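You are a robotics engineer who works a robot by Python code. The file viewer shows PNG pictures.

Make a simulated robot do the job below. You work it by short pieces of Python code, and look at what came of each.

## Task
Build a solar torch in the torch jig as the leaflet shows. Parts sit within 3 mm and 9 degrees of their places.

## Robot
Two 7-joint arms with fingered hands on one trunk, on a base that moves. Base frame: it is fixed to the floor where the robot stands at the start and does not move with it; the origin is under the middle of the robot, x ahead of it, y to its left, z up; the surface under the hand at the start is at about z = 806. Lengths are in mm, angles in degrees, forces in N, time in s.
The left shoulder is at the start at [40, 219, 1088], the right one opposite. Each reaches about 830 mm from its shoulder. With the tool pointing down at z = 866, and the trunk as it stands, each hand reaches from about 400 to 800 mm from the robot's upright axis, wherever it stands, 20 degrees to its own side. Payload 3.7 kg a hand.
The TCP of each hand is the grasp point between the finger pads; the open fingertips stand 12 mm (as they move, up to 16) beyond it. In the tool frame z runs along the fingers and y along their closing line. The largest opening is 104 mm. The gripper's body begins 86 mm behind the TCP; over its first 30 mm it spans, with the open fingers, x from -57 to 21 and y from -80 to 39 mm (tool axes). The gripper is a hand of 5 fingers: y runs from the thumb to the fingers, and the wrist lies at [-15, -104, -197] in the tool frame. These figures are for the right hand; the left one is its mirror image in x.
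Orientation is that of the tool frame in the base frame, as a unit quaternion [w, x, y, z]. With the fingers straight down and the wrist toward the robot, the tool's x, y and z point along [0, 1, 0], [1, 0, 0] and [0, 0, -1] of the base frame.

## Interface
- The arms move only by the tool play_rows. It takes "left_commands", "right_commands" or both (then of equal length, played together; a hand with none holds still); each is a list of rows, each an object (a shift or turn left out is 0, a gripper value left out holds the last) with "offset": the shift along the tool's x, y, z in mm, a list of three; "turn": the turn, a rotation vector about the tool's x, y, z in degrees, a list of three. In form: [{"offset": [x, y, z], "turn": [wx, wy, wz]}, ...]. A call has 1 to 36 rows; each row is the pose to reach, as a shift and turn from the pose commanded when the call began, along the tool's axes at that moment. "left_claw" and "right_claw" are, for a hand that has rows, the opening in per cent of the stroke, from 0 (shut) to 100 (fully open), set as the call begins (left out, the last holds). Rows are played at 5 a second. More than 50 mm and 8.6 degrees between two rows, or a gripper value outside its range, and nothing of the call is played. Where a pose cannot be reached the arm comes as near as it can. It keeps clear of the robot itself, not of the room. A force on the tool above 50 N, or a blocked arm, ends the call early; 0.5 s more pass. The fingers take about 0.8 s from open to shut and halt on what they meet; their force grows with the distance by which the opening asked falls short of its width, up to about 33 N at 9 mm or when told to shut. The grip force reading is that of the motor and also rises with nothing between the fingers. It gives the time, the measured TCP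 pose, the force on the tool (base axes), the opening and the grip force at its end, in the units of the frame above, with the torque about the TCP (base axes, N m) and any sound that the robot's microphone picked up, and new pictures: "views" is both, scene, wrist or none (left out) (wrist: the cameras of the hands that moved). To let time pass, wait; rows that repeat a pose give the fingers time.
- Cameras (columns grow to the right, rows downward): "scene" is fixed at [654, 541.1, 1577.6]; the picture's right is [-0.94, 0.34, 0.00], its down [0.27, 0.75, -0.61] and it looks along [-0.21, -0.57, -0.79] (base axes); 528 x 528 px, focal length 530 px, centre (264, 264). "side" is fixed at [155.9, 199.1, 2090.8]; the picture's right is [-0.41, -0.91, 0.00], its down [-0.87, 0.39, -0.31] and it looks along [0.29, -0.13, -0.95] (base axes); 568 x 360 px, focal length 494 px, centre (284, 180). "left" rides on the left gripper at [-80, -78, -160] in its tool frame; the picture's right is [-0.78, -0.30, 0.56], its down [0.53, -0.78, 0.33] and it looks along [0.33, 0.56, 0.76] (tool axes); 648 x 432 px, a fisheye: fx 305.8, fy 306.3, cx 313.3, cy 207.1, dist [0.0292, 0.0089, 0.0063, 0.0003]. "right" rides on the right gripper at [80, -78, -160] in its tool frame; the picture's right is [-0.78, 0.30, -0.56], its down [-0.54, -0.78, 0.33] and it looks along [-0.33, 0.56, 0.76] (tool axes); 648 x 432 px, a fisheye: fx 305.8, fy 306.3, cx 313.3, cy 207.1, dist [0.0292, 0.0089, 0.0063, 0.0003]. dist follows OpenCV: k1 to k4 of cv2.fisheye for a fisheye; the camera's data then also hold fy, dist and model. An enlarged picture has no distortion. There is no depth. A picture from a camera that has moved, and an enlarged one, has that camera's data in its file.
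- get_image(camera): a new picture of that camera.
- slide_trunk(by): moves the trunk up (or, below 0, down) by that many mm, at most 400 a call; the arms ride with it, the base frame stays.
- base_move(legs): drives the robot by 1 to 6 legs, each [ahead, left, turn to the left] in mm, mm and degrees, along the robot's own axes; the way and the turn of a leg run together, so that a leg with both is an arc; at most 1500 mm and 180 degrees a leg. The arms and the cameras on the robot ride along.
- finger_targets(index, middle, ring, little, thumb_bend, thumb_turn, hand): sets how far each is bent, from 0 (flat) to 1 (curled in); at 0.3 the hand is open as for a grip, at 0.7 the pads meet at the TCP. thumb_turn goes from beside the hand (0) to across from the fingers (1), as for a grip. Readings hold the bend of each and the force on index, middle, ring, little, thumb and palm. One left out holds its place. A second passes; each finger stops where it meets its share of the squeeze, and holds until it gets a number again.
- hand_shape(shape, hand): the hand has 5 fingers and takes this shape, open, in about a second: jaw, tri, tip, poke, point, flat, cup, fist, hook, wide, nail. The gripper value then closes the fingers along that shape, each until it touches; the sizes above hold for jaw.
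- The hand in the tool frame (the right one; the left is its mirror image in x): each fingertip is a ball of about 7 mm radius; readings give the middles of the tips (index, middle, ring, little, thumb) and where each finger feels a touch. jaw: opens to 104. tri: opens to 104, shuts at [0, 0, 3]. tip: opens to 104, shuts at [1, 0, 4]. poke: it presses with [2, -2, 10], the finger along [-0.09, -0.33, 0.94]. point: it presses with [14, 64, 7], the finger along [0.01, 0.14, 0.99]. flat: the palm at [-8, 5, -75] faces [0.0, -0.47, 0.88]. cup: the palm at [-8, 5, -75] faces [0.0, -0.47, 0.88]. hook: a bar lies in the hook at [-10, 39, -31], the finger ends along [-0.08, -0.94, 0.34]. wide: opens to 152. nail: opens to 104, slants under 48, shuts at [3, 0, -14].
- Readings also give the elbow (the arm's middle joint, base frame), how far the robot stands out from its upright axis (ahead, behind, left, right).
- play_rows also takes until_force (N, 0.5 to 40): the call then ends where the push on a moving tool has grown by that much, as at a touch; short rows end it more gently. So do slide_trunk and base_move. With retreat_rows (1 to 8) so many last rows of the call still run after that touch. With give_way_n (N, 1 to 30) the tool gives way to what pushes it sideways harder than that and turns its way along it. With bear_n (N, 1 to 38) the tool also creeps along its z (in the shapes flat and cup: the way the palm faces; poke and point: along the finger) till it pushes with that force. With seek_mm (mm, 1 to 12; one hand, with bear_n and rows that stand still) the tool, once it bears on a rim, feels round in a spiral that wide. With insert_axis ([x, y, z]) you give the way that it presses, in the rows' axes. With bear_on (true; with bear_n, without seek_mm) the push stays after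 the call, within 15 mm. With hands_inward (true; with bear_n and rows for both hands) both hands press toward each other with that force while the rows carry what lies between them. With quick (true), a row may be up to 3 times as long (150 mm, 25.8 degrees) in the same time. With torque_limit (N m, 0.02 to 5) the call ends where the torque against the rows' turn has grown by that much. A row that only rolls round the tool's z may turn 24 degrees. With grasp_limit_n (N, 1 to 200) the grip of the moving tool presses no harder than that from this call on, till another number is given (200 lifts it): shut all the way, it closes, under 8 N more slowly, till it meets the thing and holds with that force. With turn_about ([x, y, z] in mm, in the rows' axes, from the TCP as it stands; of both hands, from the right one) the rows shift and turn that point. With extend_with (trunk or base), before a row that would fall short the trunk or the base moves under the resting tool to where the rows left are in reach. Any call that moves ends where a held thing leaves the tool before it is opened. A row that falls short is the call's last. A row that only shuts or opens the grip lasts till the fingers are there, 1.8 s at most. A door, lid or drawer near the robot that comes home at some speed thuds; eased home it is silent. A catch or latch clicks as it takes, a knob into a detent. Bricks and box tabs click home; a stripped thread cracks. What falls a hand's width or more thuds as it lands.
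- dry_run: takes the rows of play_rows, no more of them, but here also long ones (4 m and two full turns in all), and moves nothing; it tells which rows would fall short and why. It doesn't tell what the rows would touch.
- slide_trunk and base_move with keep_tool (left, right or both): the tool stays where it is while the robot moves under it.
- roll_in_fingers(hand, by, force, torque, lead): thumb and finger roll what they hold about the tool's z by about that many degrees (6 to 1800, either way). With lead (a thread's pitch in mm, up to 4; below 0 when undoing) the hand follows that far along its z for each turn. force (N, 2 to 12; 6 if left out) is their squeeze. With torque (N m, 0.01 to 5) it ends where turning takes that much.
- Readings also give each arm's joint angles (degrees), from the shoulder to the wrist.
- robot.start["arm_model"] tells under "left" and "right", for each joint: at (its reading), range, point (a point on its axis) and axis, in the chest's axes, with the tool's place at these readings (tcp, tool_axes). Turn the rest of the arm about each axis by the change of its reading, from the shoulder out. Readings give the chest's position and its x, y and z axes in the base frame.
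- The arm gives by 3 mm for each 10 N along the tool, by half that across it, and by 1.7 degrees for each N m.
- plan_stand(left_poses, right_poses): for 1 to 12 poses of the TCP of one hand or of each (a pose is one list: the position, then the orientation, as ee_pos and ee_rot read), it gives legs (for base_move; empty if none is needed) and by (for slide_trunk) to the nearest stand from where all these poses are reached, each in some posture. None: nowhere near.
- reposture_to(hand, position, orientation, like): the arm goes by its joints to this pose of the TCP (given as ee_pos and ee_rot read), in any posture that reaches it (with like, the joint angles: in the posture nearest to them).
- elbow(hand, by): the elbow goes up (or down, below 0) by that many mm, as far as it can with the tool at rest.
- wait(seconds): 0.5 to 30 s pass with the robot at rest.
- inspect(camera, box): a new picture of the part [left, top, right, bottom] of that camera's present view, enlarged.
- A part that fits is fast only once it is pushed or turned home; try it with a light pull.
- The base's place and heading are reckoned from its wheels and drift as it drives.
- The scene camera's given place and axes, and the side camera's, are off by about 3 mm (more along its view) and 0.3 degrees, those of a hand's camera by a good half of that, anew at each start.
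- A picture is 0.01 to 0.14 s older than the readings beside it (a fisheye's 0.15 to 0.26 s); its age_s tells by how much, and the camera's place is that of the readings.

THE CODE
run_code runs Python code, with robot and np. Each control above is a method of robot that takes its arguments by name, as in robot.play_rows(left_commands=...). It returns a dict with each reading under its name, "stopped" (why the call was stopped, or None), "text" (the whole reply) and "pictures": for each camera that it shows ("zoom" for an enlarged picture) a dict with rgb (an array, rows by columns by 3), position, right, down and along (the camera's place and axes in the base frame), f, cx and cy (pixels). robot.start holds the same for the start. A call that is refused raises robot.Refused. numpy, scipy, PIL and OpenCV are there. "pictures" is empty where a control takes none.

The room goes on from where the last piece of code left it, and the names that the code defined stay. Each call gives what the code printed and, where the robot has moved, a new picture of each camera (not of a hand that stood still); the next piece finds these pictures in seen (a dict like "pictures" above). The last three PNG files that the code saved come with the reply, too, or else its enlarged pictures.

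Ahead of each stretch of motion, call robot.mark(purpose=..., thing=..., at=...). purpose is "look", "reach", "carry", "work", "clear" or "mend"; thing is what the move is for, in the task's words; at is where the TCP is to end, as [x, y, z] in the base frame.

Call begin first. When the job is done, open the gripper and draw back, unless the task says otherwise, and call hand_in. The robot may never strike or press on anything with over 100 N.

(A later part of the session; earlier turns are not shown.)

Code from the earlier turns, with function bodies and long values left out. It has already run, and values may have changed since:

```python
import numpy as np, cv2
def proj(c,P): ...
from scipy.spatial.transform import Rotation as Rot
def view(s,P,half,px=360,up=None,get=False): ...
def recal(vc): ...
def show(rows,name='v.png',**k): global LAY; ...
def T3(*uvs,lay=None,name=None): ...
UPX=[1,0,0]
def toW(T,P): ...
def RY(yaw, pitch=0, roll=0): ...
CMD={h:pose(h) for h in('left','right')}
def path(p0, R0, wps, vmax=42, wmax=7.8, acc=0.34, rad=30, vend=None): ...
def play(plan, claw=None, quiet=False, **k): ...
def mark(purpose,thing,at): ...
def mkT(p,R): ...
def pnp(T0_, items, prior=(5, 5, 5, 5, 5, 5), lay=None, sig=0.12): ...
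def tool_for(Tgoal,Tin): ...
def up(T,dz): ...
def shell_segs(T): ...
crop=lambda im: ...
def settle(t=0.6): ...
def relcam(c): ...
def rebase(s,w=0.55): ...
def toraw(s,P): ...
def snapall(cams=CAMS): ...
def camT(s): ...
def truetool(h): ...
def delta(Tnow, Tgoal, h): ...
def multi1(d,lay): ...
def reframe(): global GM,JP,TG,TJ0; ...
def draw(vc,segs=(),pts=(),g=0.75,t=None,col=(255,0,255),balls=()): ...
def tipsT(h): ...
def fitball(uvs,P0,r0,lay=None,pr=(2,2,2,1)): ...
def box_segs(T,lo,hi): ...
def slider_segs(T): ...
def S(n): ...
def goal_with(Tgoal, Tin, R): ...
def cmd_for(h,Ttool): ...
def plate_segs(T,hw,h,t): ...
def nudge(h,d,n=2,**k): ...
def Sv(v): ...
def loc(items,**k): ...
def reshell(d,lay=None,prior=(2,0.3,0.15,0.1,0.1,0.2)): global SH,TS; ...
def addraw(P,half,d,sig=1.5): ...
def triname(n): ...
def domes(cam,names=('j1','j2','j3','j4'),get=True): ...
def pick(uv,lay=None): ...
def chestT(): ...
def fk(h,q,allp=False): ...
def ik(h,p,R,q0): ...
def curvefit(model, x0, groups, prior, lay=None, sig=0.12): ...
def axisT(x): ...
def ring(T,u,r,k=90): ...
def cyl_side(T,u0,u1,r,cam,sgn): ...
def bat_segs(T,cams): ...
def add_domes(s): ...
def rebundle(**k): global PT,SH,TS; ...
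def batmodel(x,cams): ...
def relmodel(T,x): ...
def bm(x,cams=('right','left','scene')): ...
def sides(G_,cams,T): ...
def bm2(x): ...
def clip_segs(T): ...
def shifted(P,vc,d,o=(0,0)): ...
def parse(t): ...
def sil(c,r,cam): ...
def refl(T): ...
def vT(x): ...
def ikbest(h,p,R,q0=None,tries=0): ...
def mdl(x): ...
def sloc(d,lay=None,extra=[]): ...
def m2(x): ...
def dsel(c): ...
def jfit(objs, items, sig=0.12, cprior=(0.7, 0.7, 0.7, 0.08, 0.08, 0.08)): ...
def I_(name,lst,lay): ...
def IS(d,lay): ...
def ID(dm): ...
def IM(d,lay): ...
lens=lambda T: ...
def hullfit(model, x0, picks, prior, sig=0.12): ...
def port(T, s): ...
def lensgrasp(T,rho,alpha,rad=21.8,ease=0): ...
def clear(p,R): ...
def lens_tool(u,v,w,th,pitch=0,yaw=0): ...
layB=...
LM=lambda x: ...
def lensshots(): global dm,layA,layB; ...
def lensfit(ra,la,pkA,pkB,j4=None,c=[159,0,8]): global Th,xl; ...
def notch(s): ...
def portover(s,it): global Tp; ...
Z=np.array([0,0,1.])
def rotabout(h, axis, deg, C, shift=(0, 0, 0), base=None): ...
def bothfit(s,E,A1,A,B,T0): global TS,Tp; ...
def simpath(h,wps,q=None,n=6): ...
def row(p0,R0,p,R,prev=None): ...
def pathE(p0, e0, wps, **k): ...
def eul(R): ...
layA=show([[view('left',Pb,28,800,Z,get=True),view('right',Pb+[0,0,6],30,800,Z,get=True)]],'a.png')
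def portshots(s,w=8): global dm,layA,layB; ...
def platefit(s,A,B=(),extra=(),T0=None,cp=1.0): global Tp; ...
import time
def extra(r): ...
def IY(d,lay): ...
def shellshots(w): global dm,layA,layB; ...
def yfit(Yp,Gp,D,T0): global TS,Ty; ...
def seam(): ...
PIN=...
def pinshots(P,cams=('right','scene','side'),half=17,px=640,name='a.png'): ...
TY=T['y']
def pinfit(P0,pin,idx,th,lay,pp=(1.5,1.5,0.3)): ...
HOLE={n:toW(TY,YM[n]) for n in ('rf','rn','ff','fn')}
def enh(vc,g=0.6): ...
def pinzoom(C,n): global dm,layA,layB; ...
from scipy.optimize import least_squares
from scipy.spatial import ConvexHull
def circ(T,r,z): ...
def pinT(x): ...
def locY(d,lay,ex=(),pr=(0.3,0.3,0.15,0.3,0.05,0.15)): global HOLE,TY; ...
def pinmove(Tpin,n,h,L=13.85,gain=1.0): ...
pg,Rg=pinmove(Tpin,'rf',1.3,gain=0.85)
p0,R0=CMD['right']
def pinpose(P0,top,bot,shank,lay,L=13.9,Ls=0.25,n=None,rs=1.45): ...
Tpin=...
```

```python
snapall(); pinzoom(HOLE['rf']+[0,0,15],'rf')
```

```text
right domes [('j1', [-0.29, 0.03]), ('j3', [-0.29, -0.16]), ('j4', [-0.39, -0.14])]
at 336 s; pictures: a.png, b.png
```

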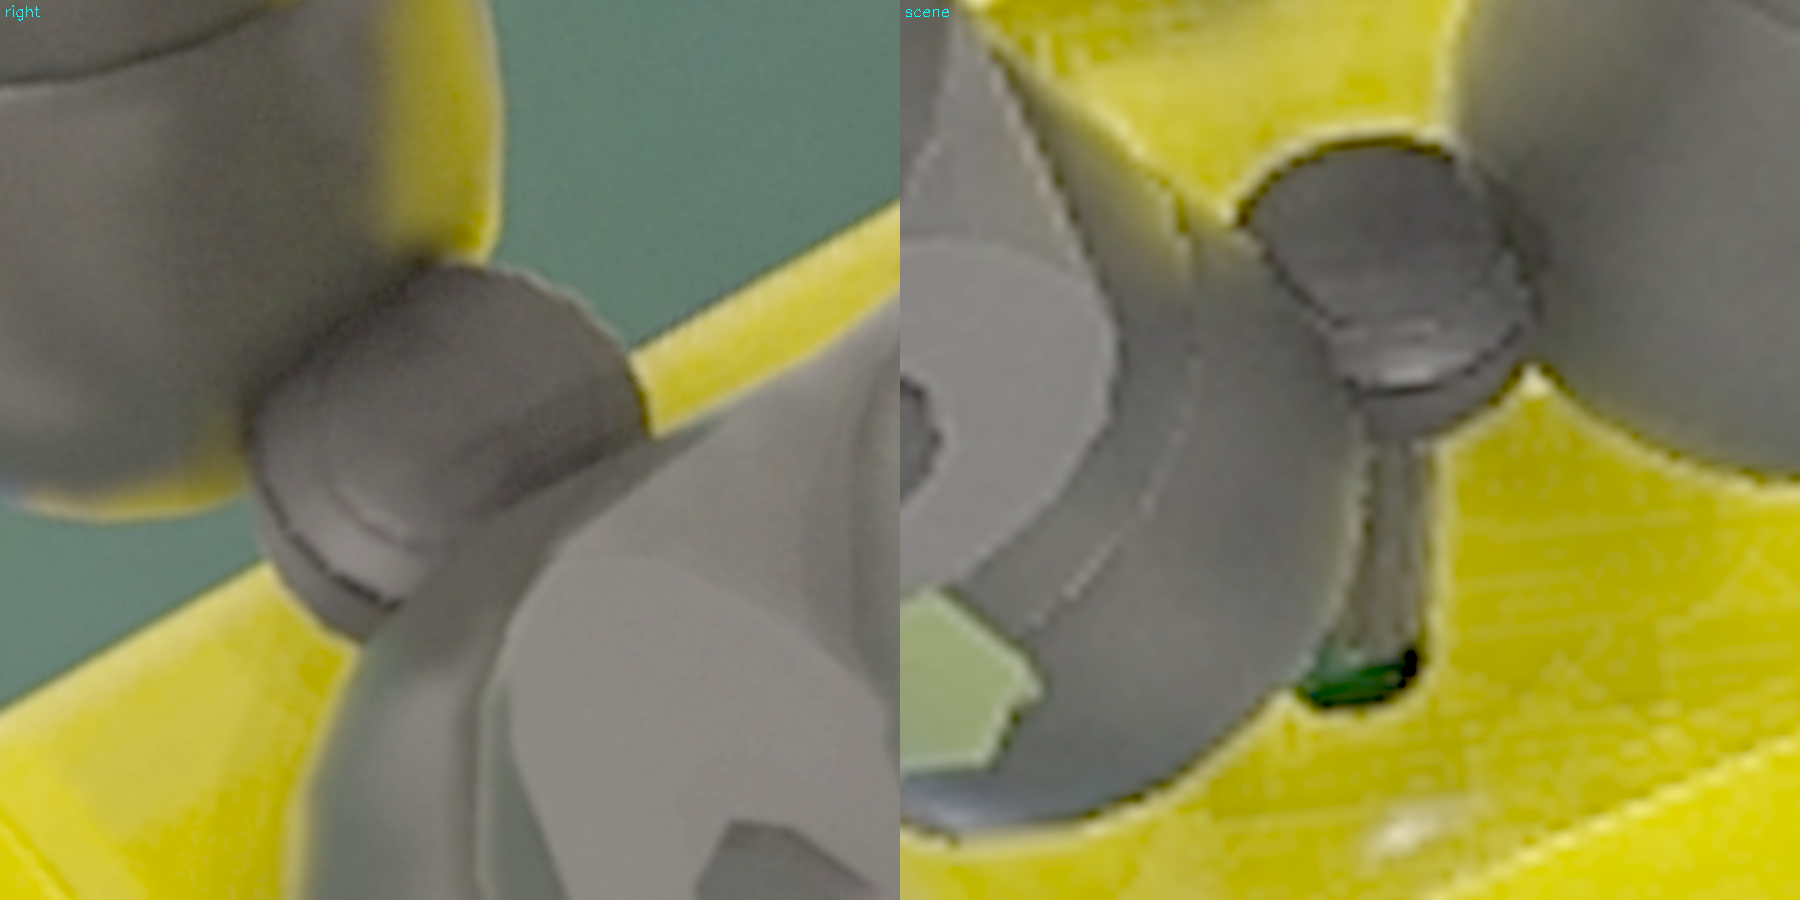

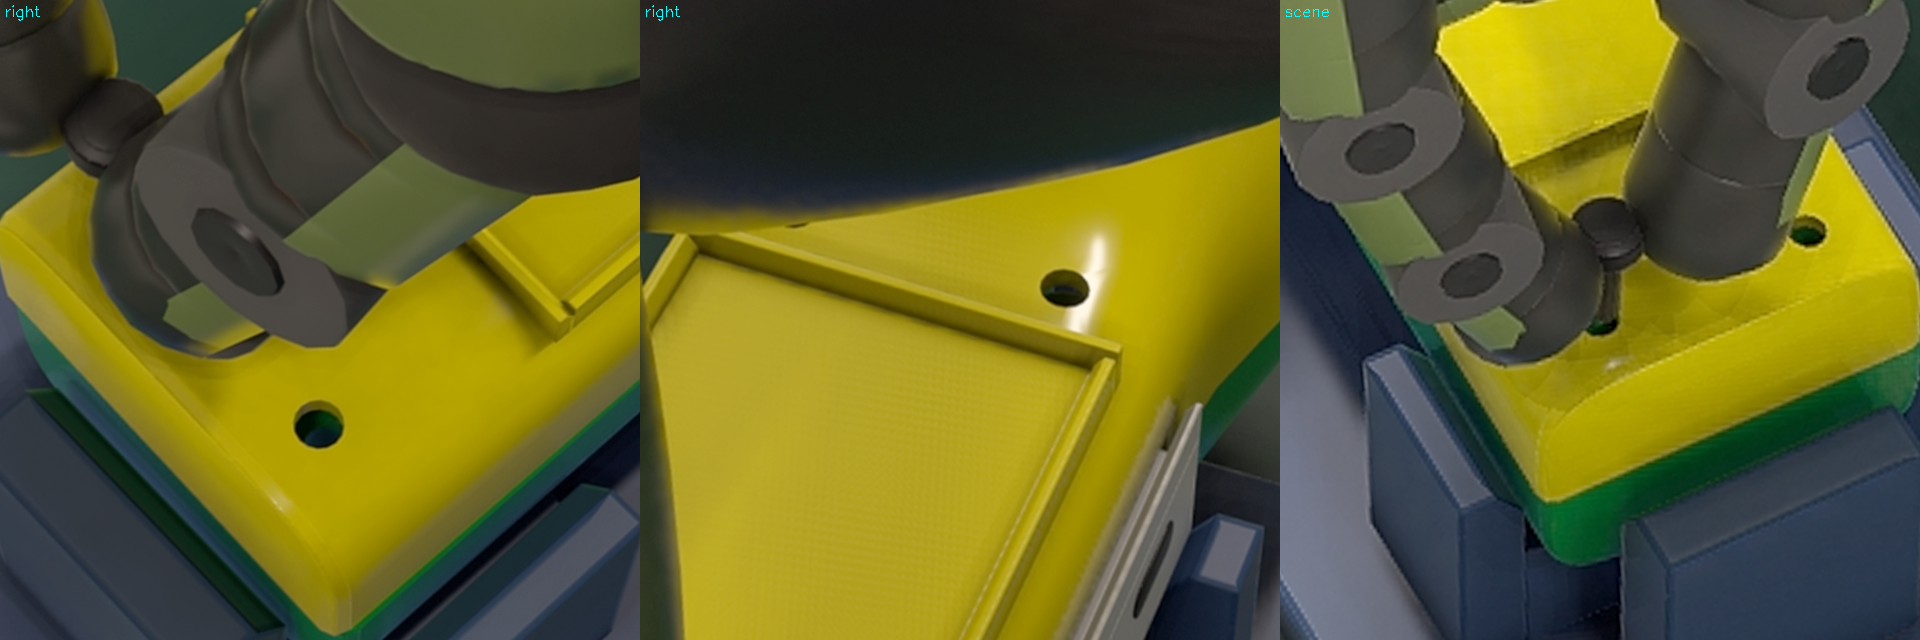

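```python
mark('work','push pin 1',CMD['right'][0]-[0,0,4.5])
p0,R0=CMD['right']; d=np.array([0.25,0.0,-2.5])
r=play({'right':[(p0+d*[1,1,0.25],R0),(p0+d*[1,1,0.6],R0),(p0+d,R0),(p0+d,R0)]},until_force=1.6)
time.sleep(0.4); snapall()
pinzoom(HOLE['rf']+[0,0,13],'rf')
```

```text
right p=[444.2 118.1 876.6] ypr=[ 0.71 -1.2  10.22] F=[-0.2  0.2 -0.8] gap=4.1 grip=1.9 ff=[1.8, 0.1, 0.1, 0.0, 1.8, 0.0] err [-1.18  0.3  -0.56]
  t 337.1 stopped: None | right_touch: [[1.2, 2.2, 3.9], -, -, -, [0.6, -4.6, 2.7]] | right joints allow a turn about the tool's z of: [100.0, -70.0]
right domes [('j1', [0.4, -0.44]), ('j3', [0.36, -0.36]), ('j4', [0.69, -0.25])]
at 337 s; pictures: scene, side, a.png, b.png
```

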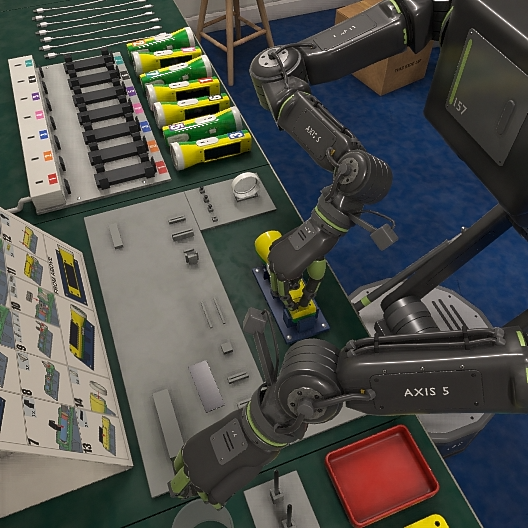

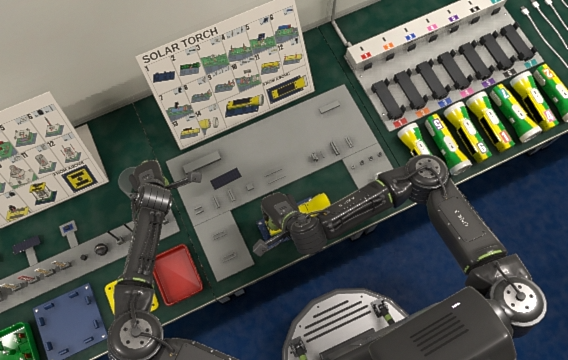

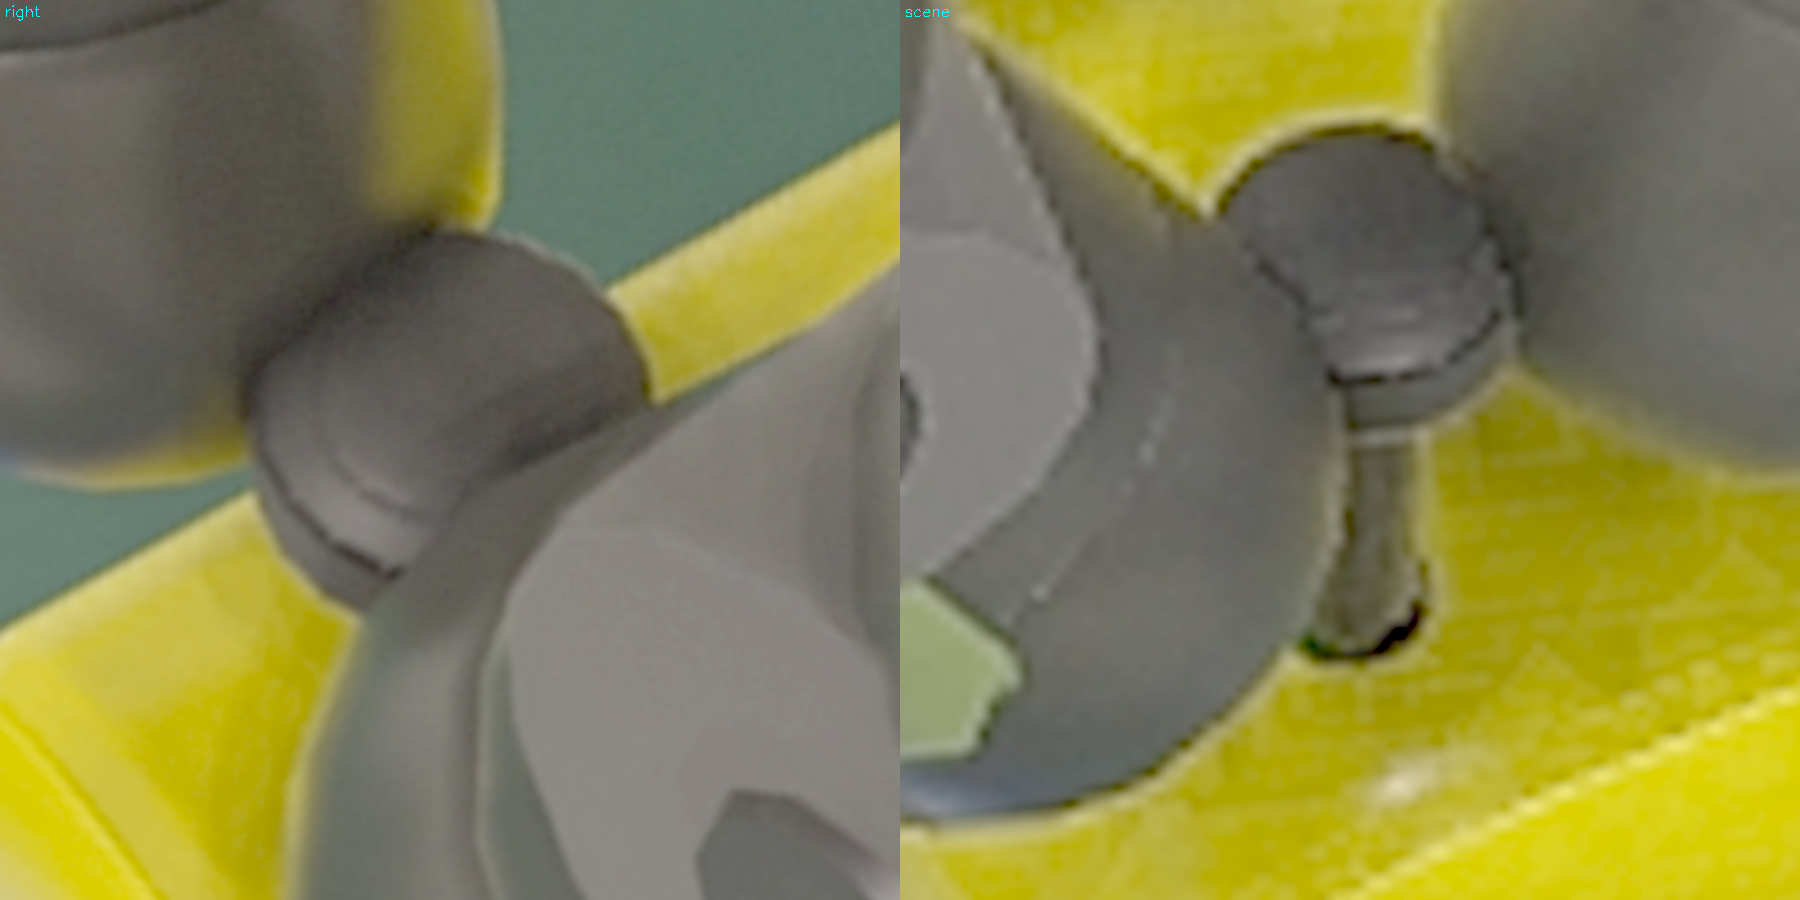

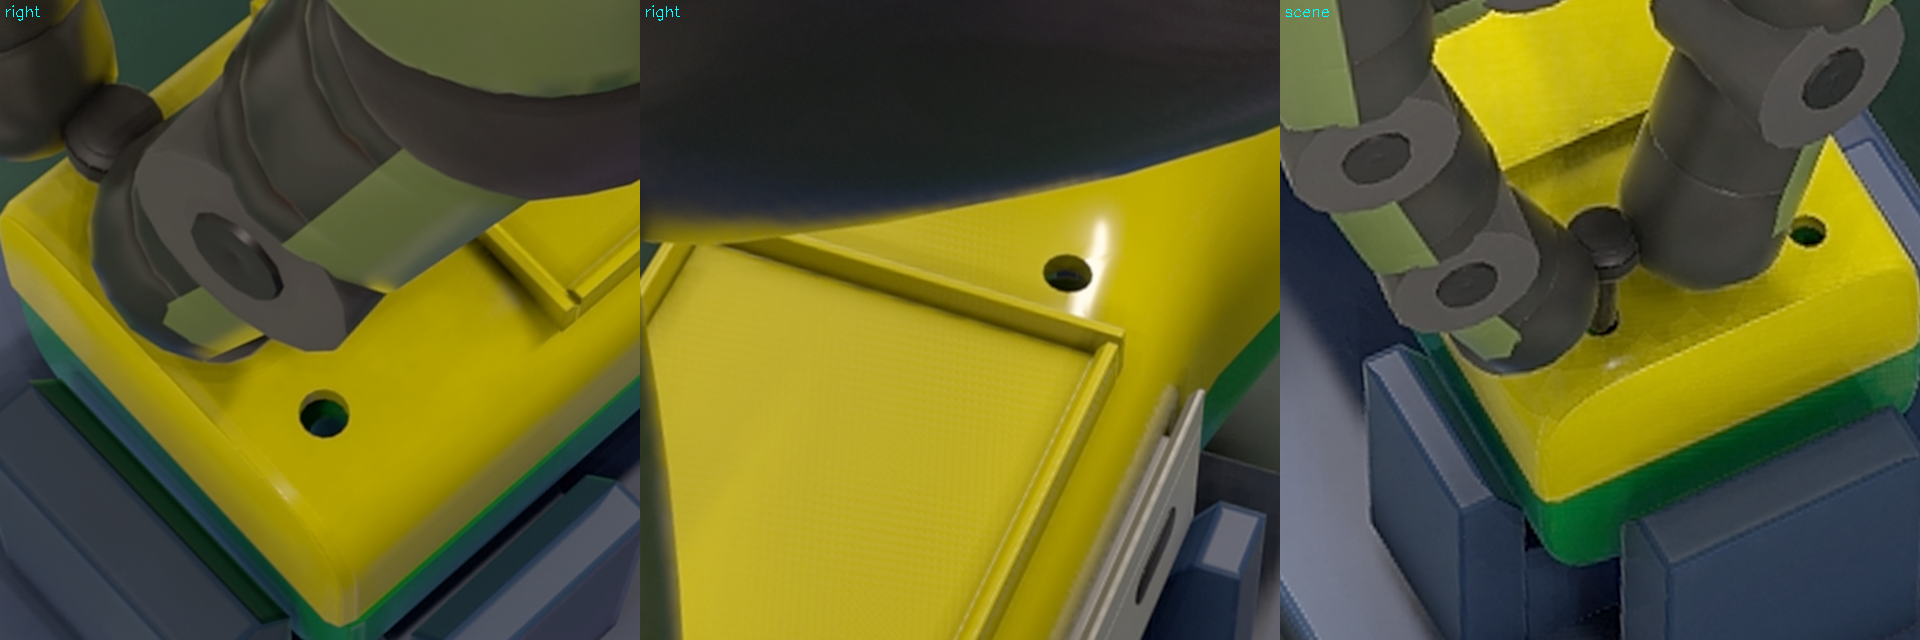

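```python
r=nudge('right',[0,0,-3.8],5,until_force=1.8)
time.sleep(0.4); snapall()
pinzoom(HOLE['rf']+[0,0,11],'rf')
```

```text
right p=[445.1 117.5 870.1] ypr=[ 0.7  -1.28 10.14] F=[0.  0.7 1.1] gap=4.1 grip=1.8 ff=[1.9, 0.1, 0.1, 0.0, 2.4, 0.0] err [-0.28 -0.3  -3.26]
  t 338.7 stopped: None | right_touch: [[0.8, 2.1, 3.9], -, -, -, [-1.2, -6.0, 5.7]] | right joints allow a turn about the tool's z of: [100.0, -70.0]
right domes [('j1', [-0.26, -0.32]), ('j3', [-0.29, -0.59]), ('j4', [-0.48, -0.48])]
at 339 s; pictures: scene, right, side, a.png, b.png
```

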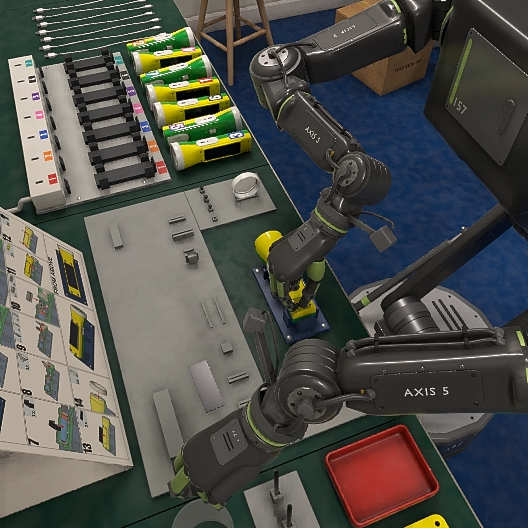

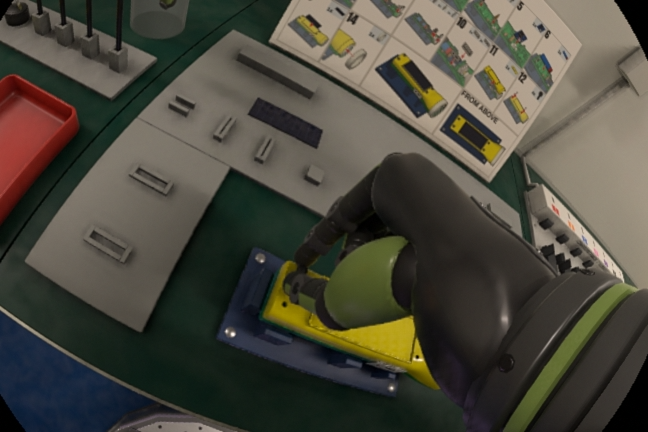

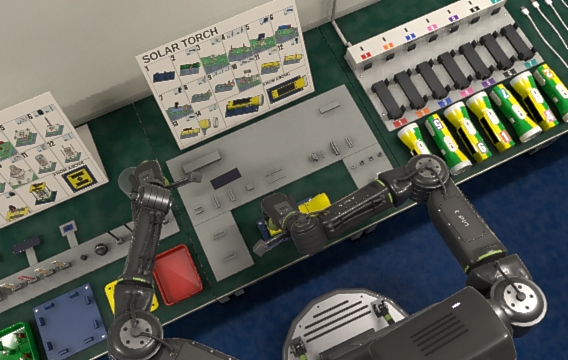

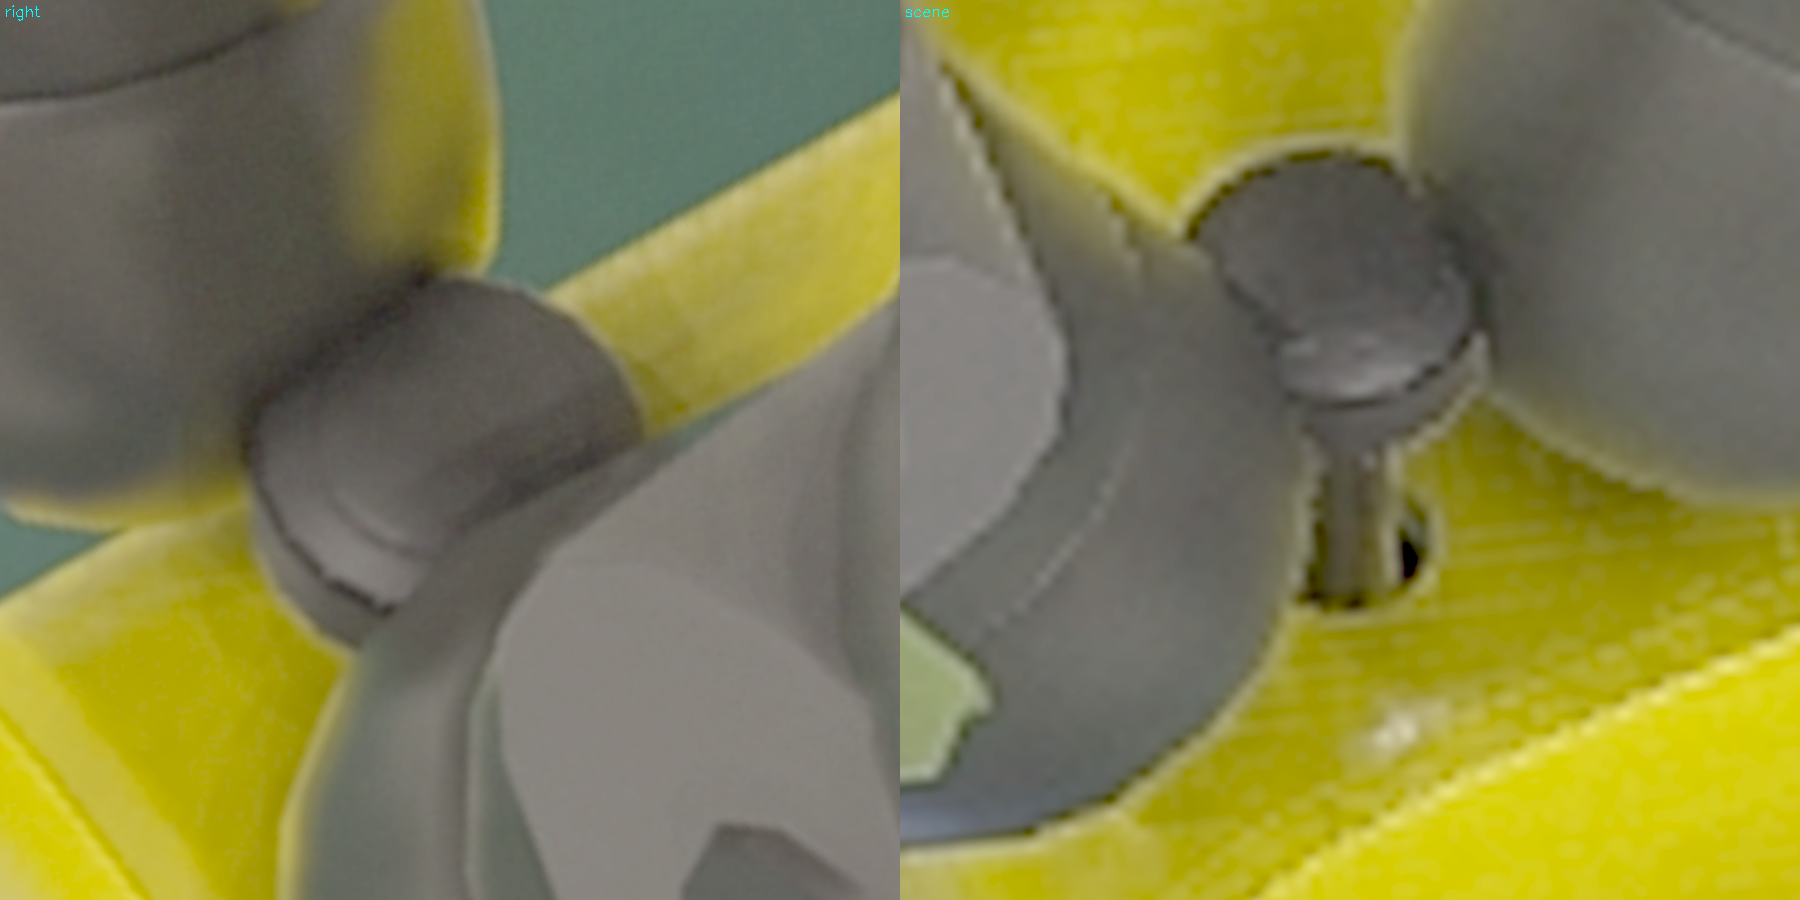

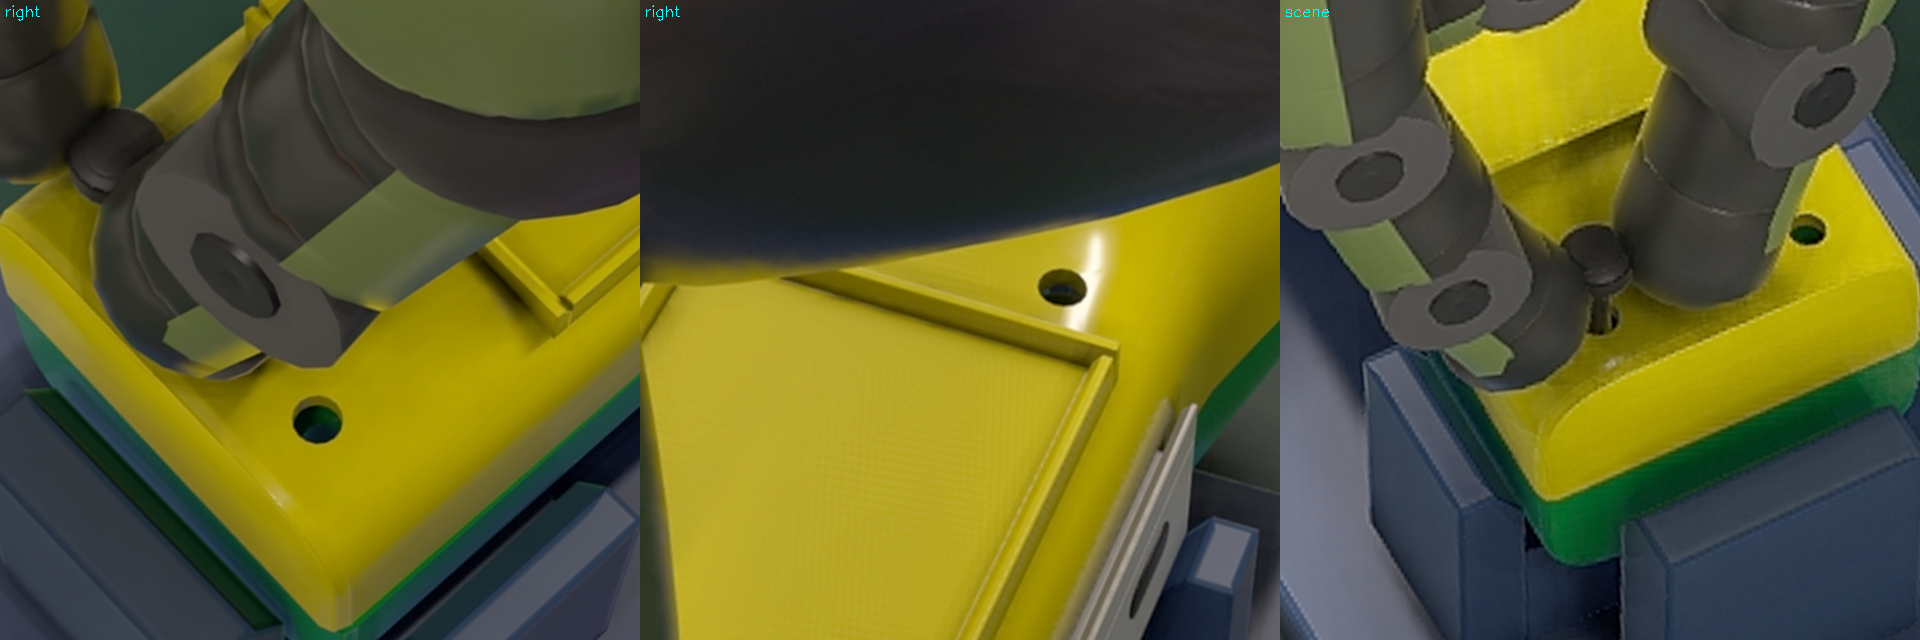

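```python
p0,R0=CMD['right']
mark('clear','push pin 1',p0+[0,0,7])
r=play({'right':[(p0+[-0.2,0.1,0.5],R0),(p0+[-0.3,0.1,1],R0),(p0+[-0.3,0.1,3.5],R0),(p0+[-0.3,0.1,6.5],R0)]},{'right':12})
time.sleep(0.4); snapall()
lay=show([[enh(view('right',HOLE['rf']+[0,0,7],14,900,Z,get=True)),enh(view('scene',HOLE['rf']+[0,0,7],14,900,Z,get=True))]],'a.png')
```

```text
right p=[445.2 117.6 877.2] ypr=[ 0.71 -1.2  10.22] F=[ 0.7  0.5 -0.6] gap=13.1 grip=0.0 ff=[0.1, 0.0, 0.1, 0.1, 0.1, 0.0] err [ 0.12 -0.3  -2.66]
  t 340.6 stopped: None | right joints allow a turn about the tool's z of: [100.0, -70.0]
at 341 s; pictures: scene, right, side, a.png
```

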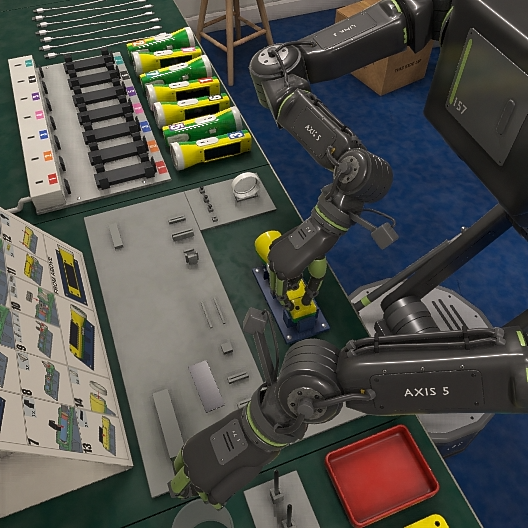

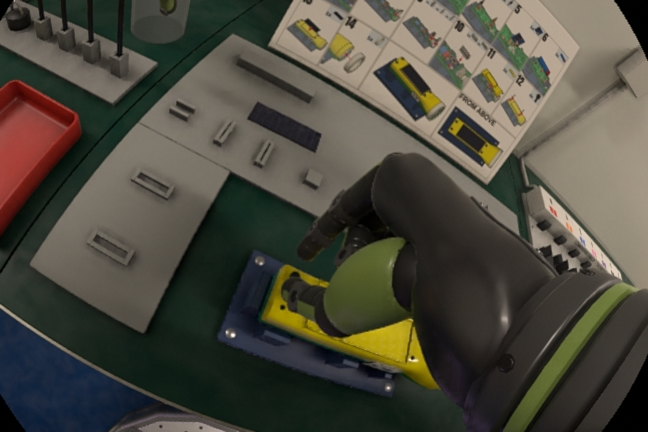

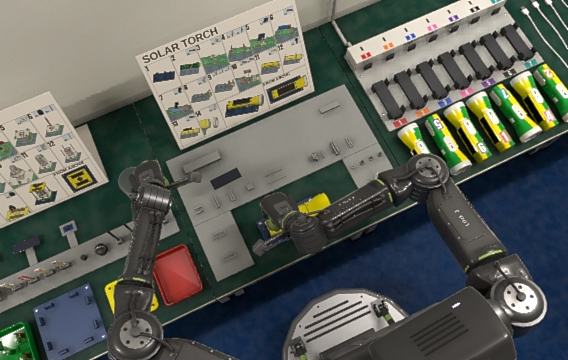

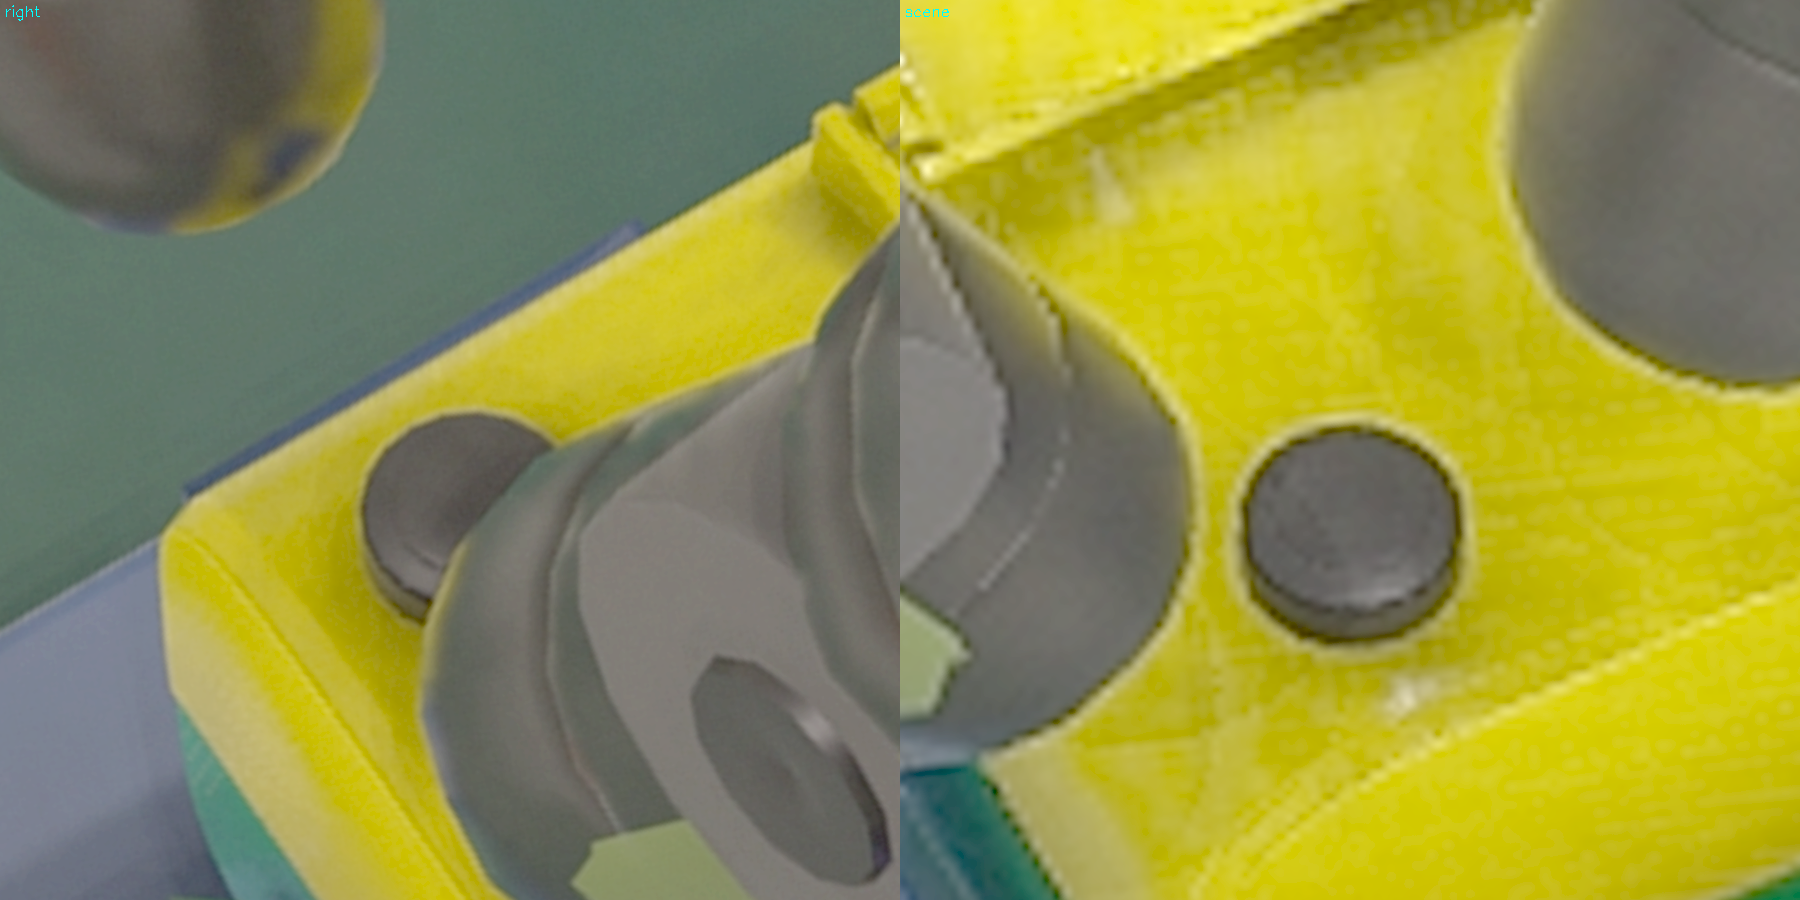

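```python
Ph,_=T3((467,503),(1352,517),lay=lay); Pi,_=T3((175,30),(985,500),lay=lay); print(Ph-HOLE['rf'],Pi-HOLE['rf'],tipsT('right')[[0,4]]-HOLE['rf'])
p0,R0=CMD['right']; d=HOLE['rf']+[0,0,3.9+6.7+1.0]-Pi; print(d)
mark('work','push pin 1',p0+d-[0,0,4])
rows=path(p0,R0,[(p0+d*[1,1,0]+[0,0,max(d[2],-0.5)],R0,6)])
n0=len(rows); pe=p0+d
rows+=[(pe-[0,0,1.0*k],R0) for k in range(0,8)]
r=play({'right':rows},until_force=7)
print(r['text'][:1500])
snapall()
lay=show([[enh(view('right',HOLE['rf']+[0,0,5],14,900,Z,get=True)),enh(view('scene',HOLE['rf']+[0,0,5],14,900,Z,get=True))]],'a.png')
```

```text
[-0.15 -0.44  2.73] [13.26  1.56 15.2 ] [[ 14.64   2.    13.63]
 [-13.36   0.05  14.6 ]]
[-13.26  -1.56  -3.6 ]
right p=[432.  117.  870.9] ypr=[ 0.67 -1.6  10.3 ] F=[0.9 1.  1.6] gap=12.5 grip=0.0 ff=[1.5, 0.1, 0.0, 0.1, 0.0, 0.0] err [0.18 0.66 1.64]
  t 343.4 stopped: stopped in row 11 (right hand): the force on the tool changed by as much as was asked; the commanded pose now lies on the row's line, as far along as the tool got | right_touch: [[-0.5, 13.5, 11.3], -, -, -, -] | right joints allow a turn about the tool's z of: [100.0, -70.0] | heard: snap | stopped in row 11 (right hand): the force on the tool changed by as much as was asked; the commanded pose now lies on the row's line, as far along as the tool got
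time_s: 343.4
left_ee_pos: [635.5, 329.4, 892.9]
left_ee_rot: [0.003, 0.682, 0.732, -0.001]
left_force: [0.4, -0.6, -0.4]
left_wrist_torque: [0.01, 0.0, 0.02]
left_finger_gap: 56.7
left_grasp_force: 0.1
left_shape: tri
left_bend: [0.48, 0.48, 0.95, 0.96, 0.48, 1.0]
left_finger forces: [0.0, 0.0, 0.1, 0.0, 0.1, 0.0]
left_fingertips: [[-8.7, 35.2, 3.0], [8.8, 34.8, 3.6], [25.1, -7.0, -56.0], [36.1, -8.9, -62.3], [-0.3, -37.0, 3.2]]
left_joint angles: [104.5, 46.5, -122.2, 77.0, 78.8, -41.1, 44.6]
left_elbow: [265.1, 436.9, 1178.3]
right_ee_pos: [432.0, 117.0, 870.9]
right_ee_rot: [-0.054, 0.699, 0.709, 0.073]
right_force: [0.9, 1.0, 1.6]
right_wrist_torque: [-0.01, -0.02, 0.0]
right_finger_gap: 12.5
right_grasp_force: 0.0
right_shape: tip
right_bend: [0.65, 0.93, 0.95, 0.96, 0.65, 1.0]
right_finger forces: [1.5, 0.1, 0.0, 0.1, 0.0, 0.0]
right_fingertips: [[1.5, 13.4, 4.5], [-7.7, -3.4, -46.9], [-25.0, -7.1, -55.2], [-36.3, -8.4, -62.6], [0.2, -14.0, 3.8]]
right_touch: [[-0.5, 13.5, 11.3], -, -, -, -]
right_joint angles: [73.6, 5.3, -87.7, 104.9, 34.7, -90.4, 99.4]
right_elbow: [345.8, -228.3, 1045.2]
right joints allow a turn about the tool's z of: [100.0, -70.0]
trunk travel left (down, up): [-369.0, 103.0]
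robot x, y, heading: [-2.7, -2.0, -0.1]
stands out: [703.0, 363.0, 514.0, 283.0]
chest position: [2.2, 0.8, 1131.7]
chest axes: [[1.0, 0.0, -0.0025], [0.0, 1.0, -0.0018], [0.0025, 0.0018, 1.0]]
heard: snap
stopped in row 11 (right hand): the force on the tool changed by as
at 343 s; pictures: scene, right, side, a.png
```

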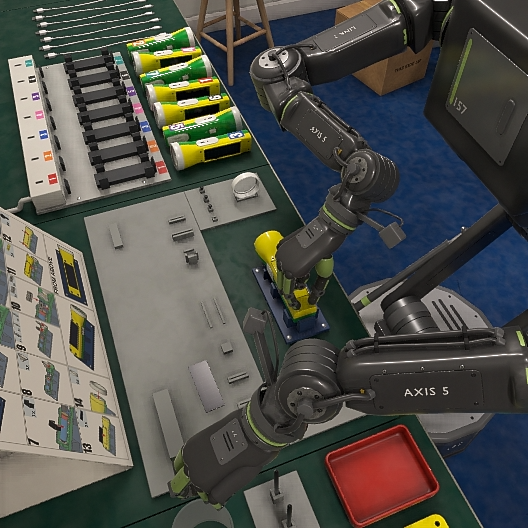

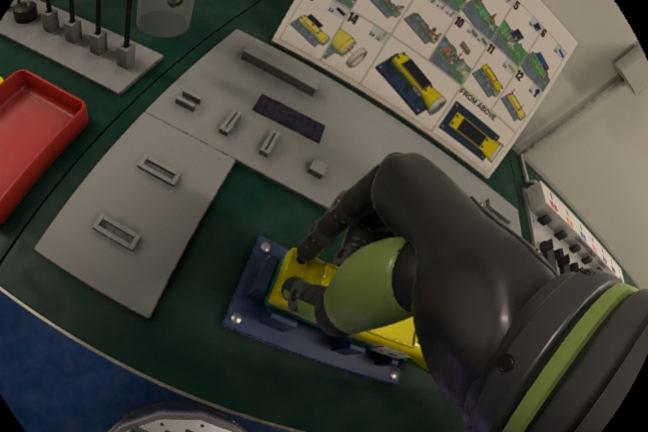

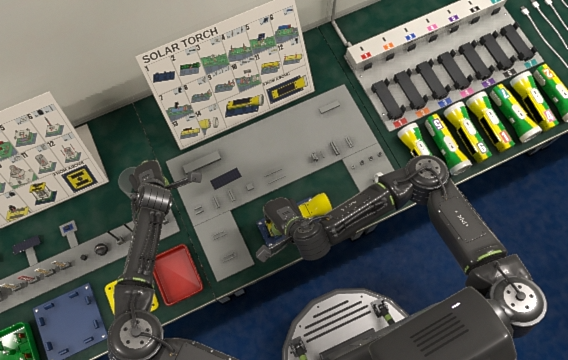

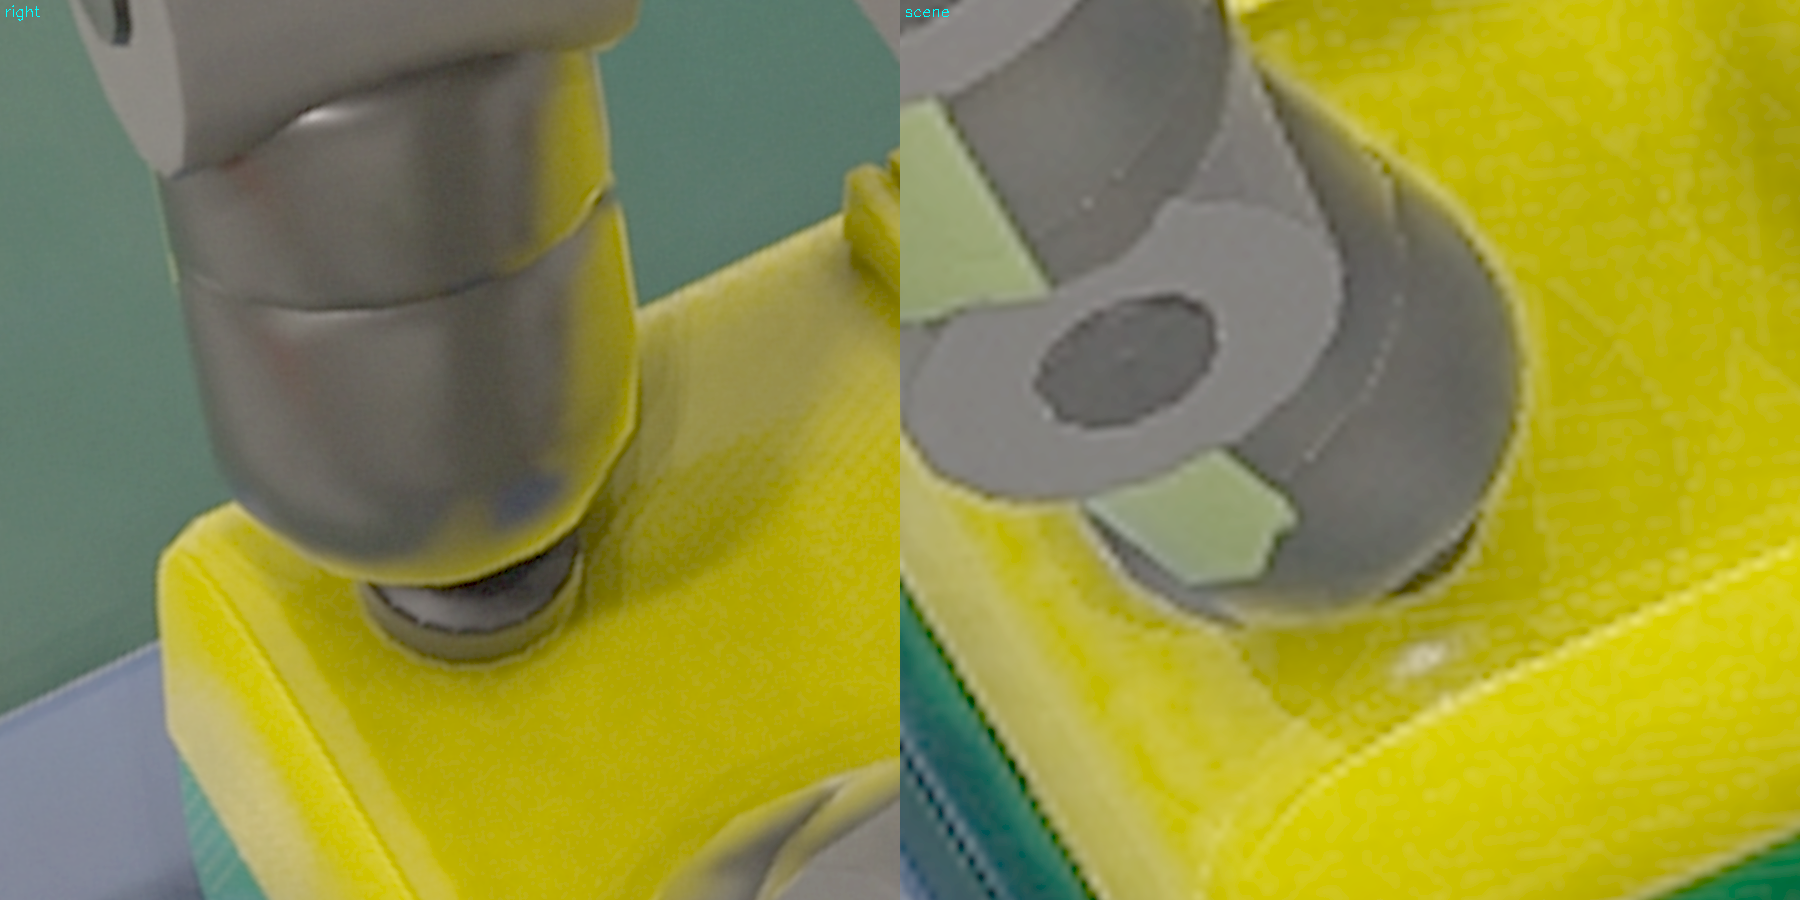

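```python
RP=RY(1,-2.5,0)
def topin(n,k):
    global lay
    pc,Rc=CMD['right']; pg=PIN[n]+GOFF
    mark('reach','push pin %d'%k,pg)
    pr=path(pc,Rc,[(pc+[0,0,26],Rc,14),(pg+[-8,25,68],RP),(pg+[0,0,16],RP,24),(pg,RP,6)],rad=[14,30,8])
    r=play({'right':pr},{'right':12}); time.sleep(0.4)
    lay=pinshots(PIN[n]-[0,0,2]); print(len(pr))
GOFF=np.array([0.4,0.2,3.9])
topin('r2',2)
layS=show([[view('scene',toW(TY,[5,0,12]),28,640,UPX,get=True),view('scene',toW(TY,[135,0,12]),42,640,UPX,get=True)],
           [view('side',toW(TY,[5,0,12]),28,640,UPX,get=True),view('side',toW(TY,[135,0,12]),42,640,UPX,get=True)]],'b.png')
```

```text
right p=[ 502.7 -188.6  827.3] ypr=[ 1.14 -2.19 -0.26] F=[0.  0.3 0.3] gap=12.6 grip=0.1 ff=[0.0, 0.0, 0.0, 0.0, 0.1, 0.1] err [-1.66 -1.74  2.55]
  t 346.7 stopped: None | right joints allow a turn about the tool's z of: [120.0, -210.0]
14
at 347 s; pictures: scene, right, side, a.png, b.png
```

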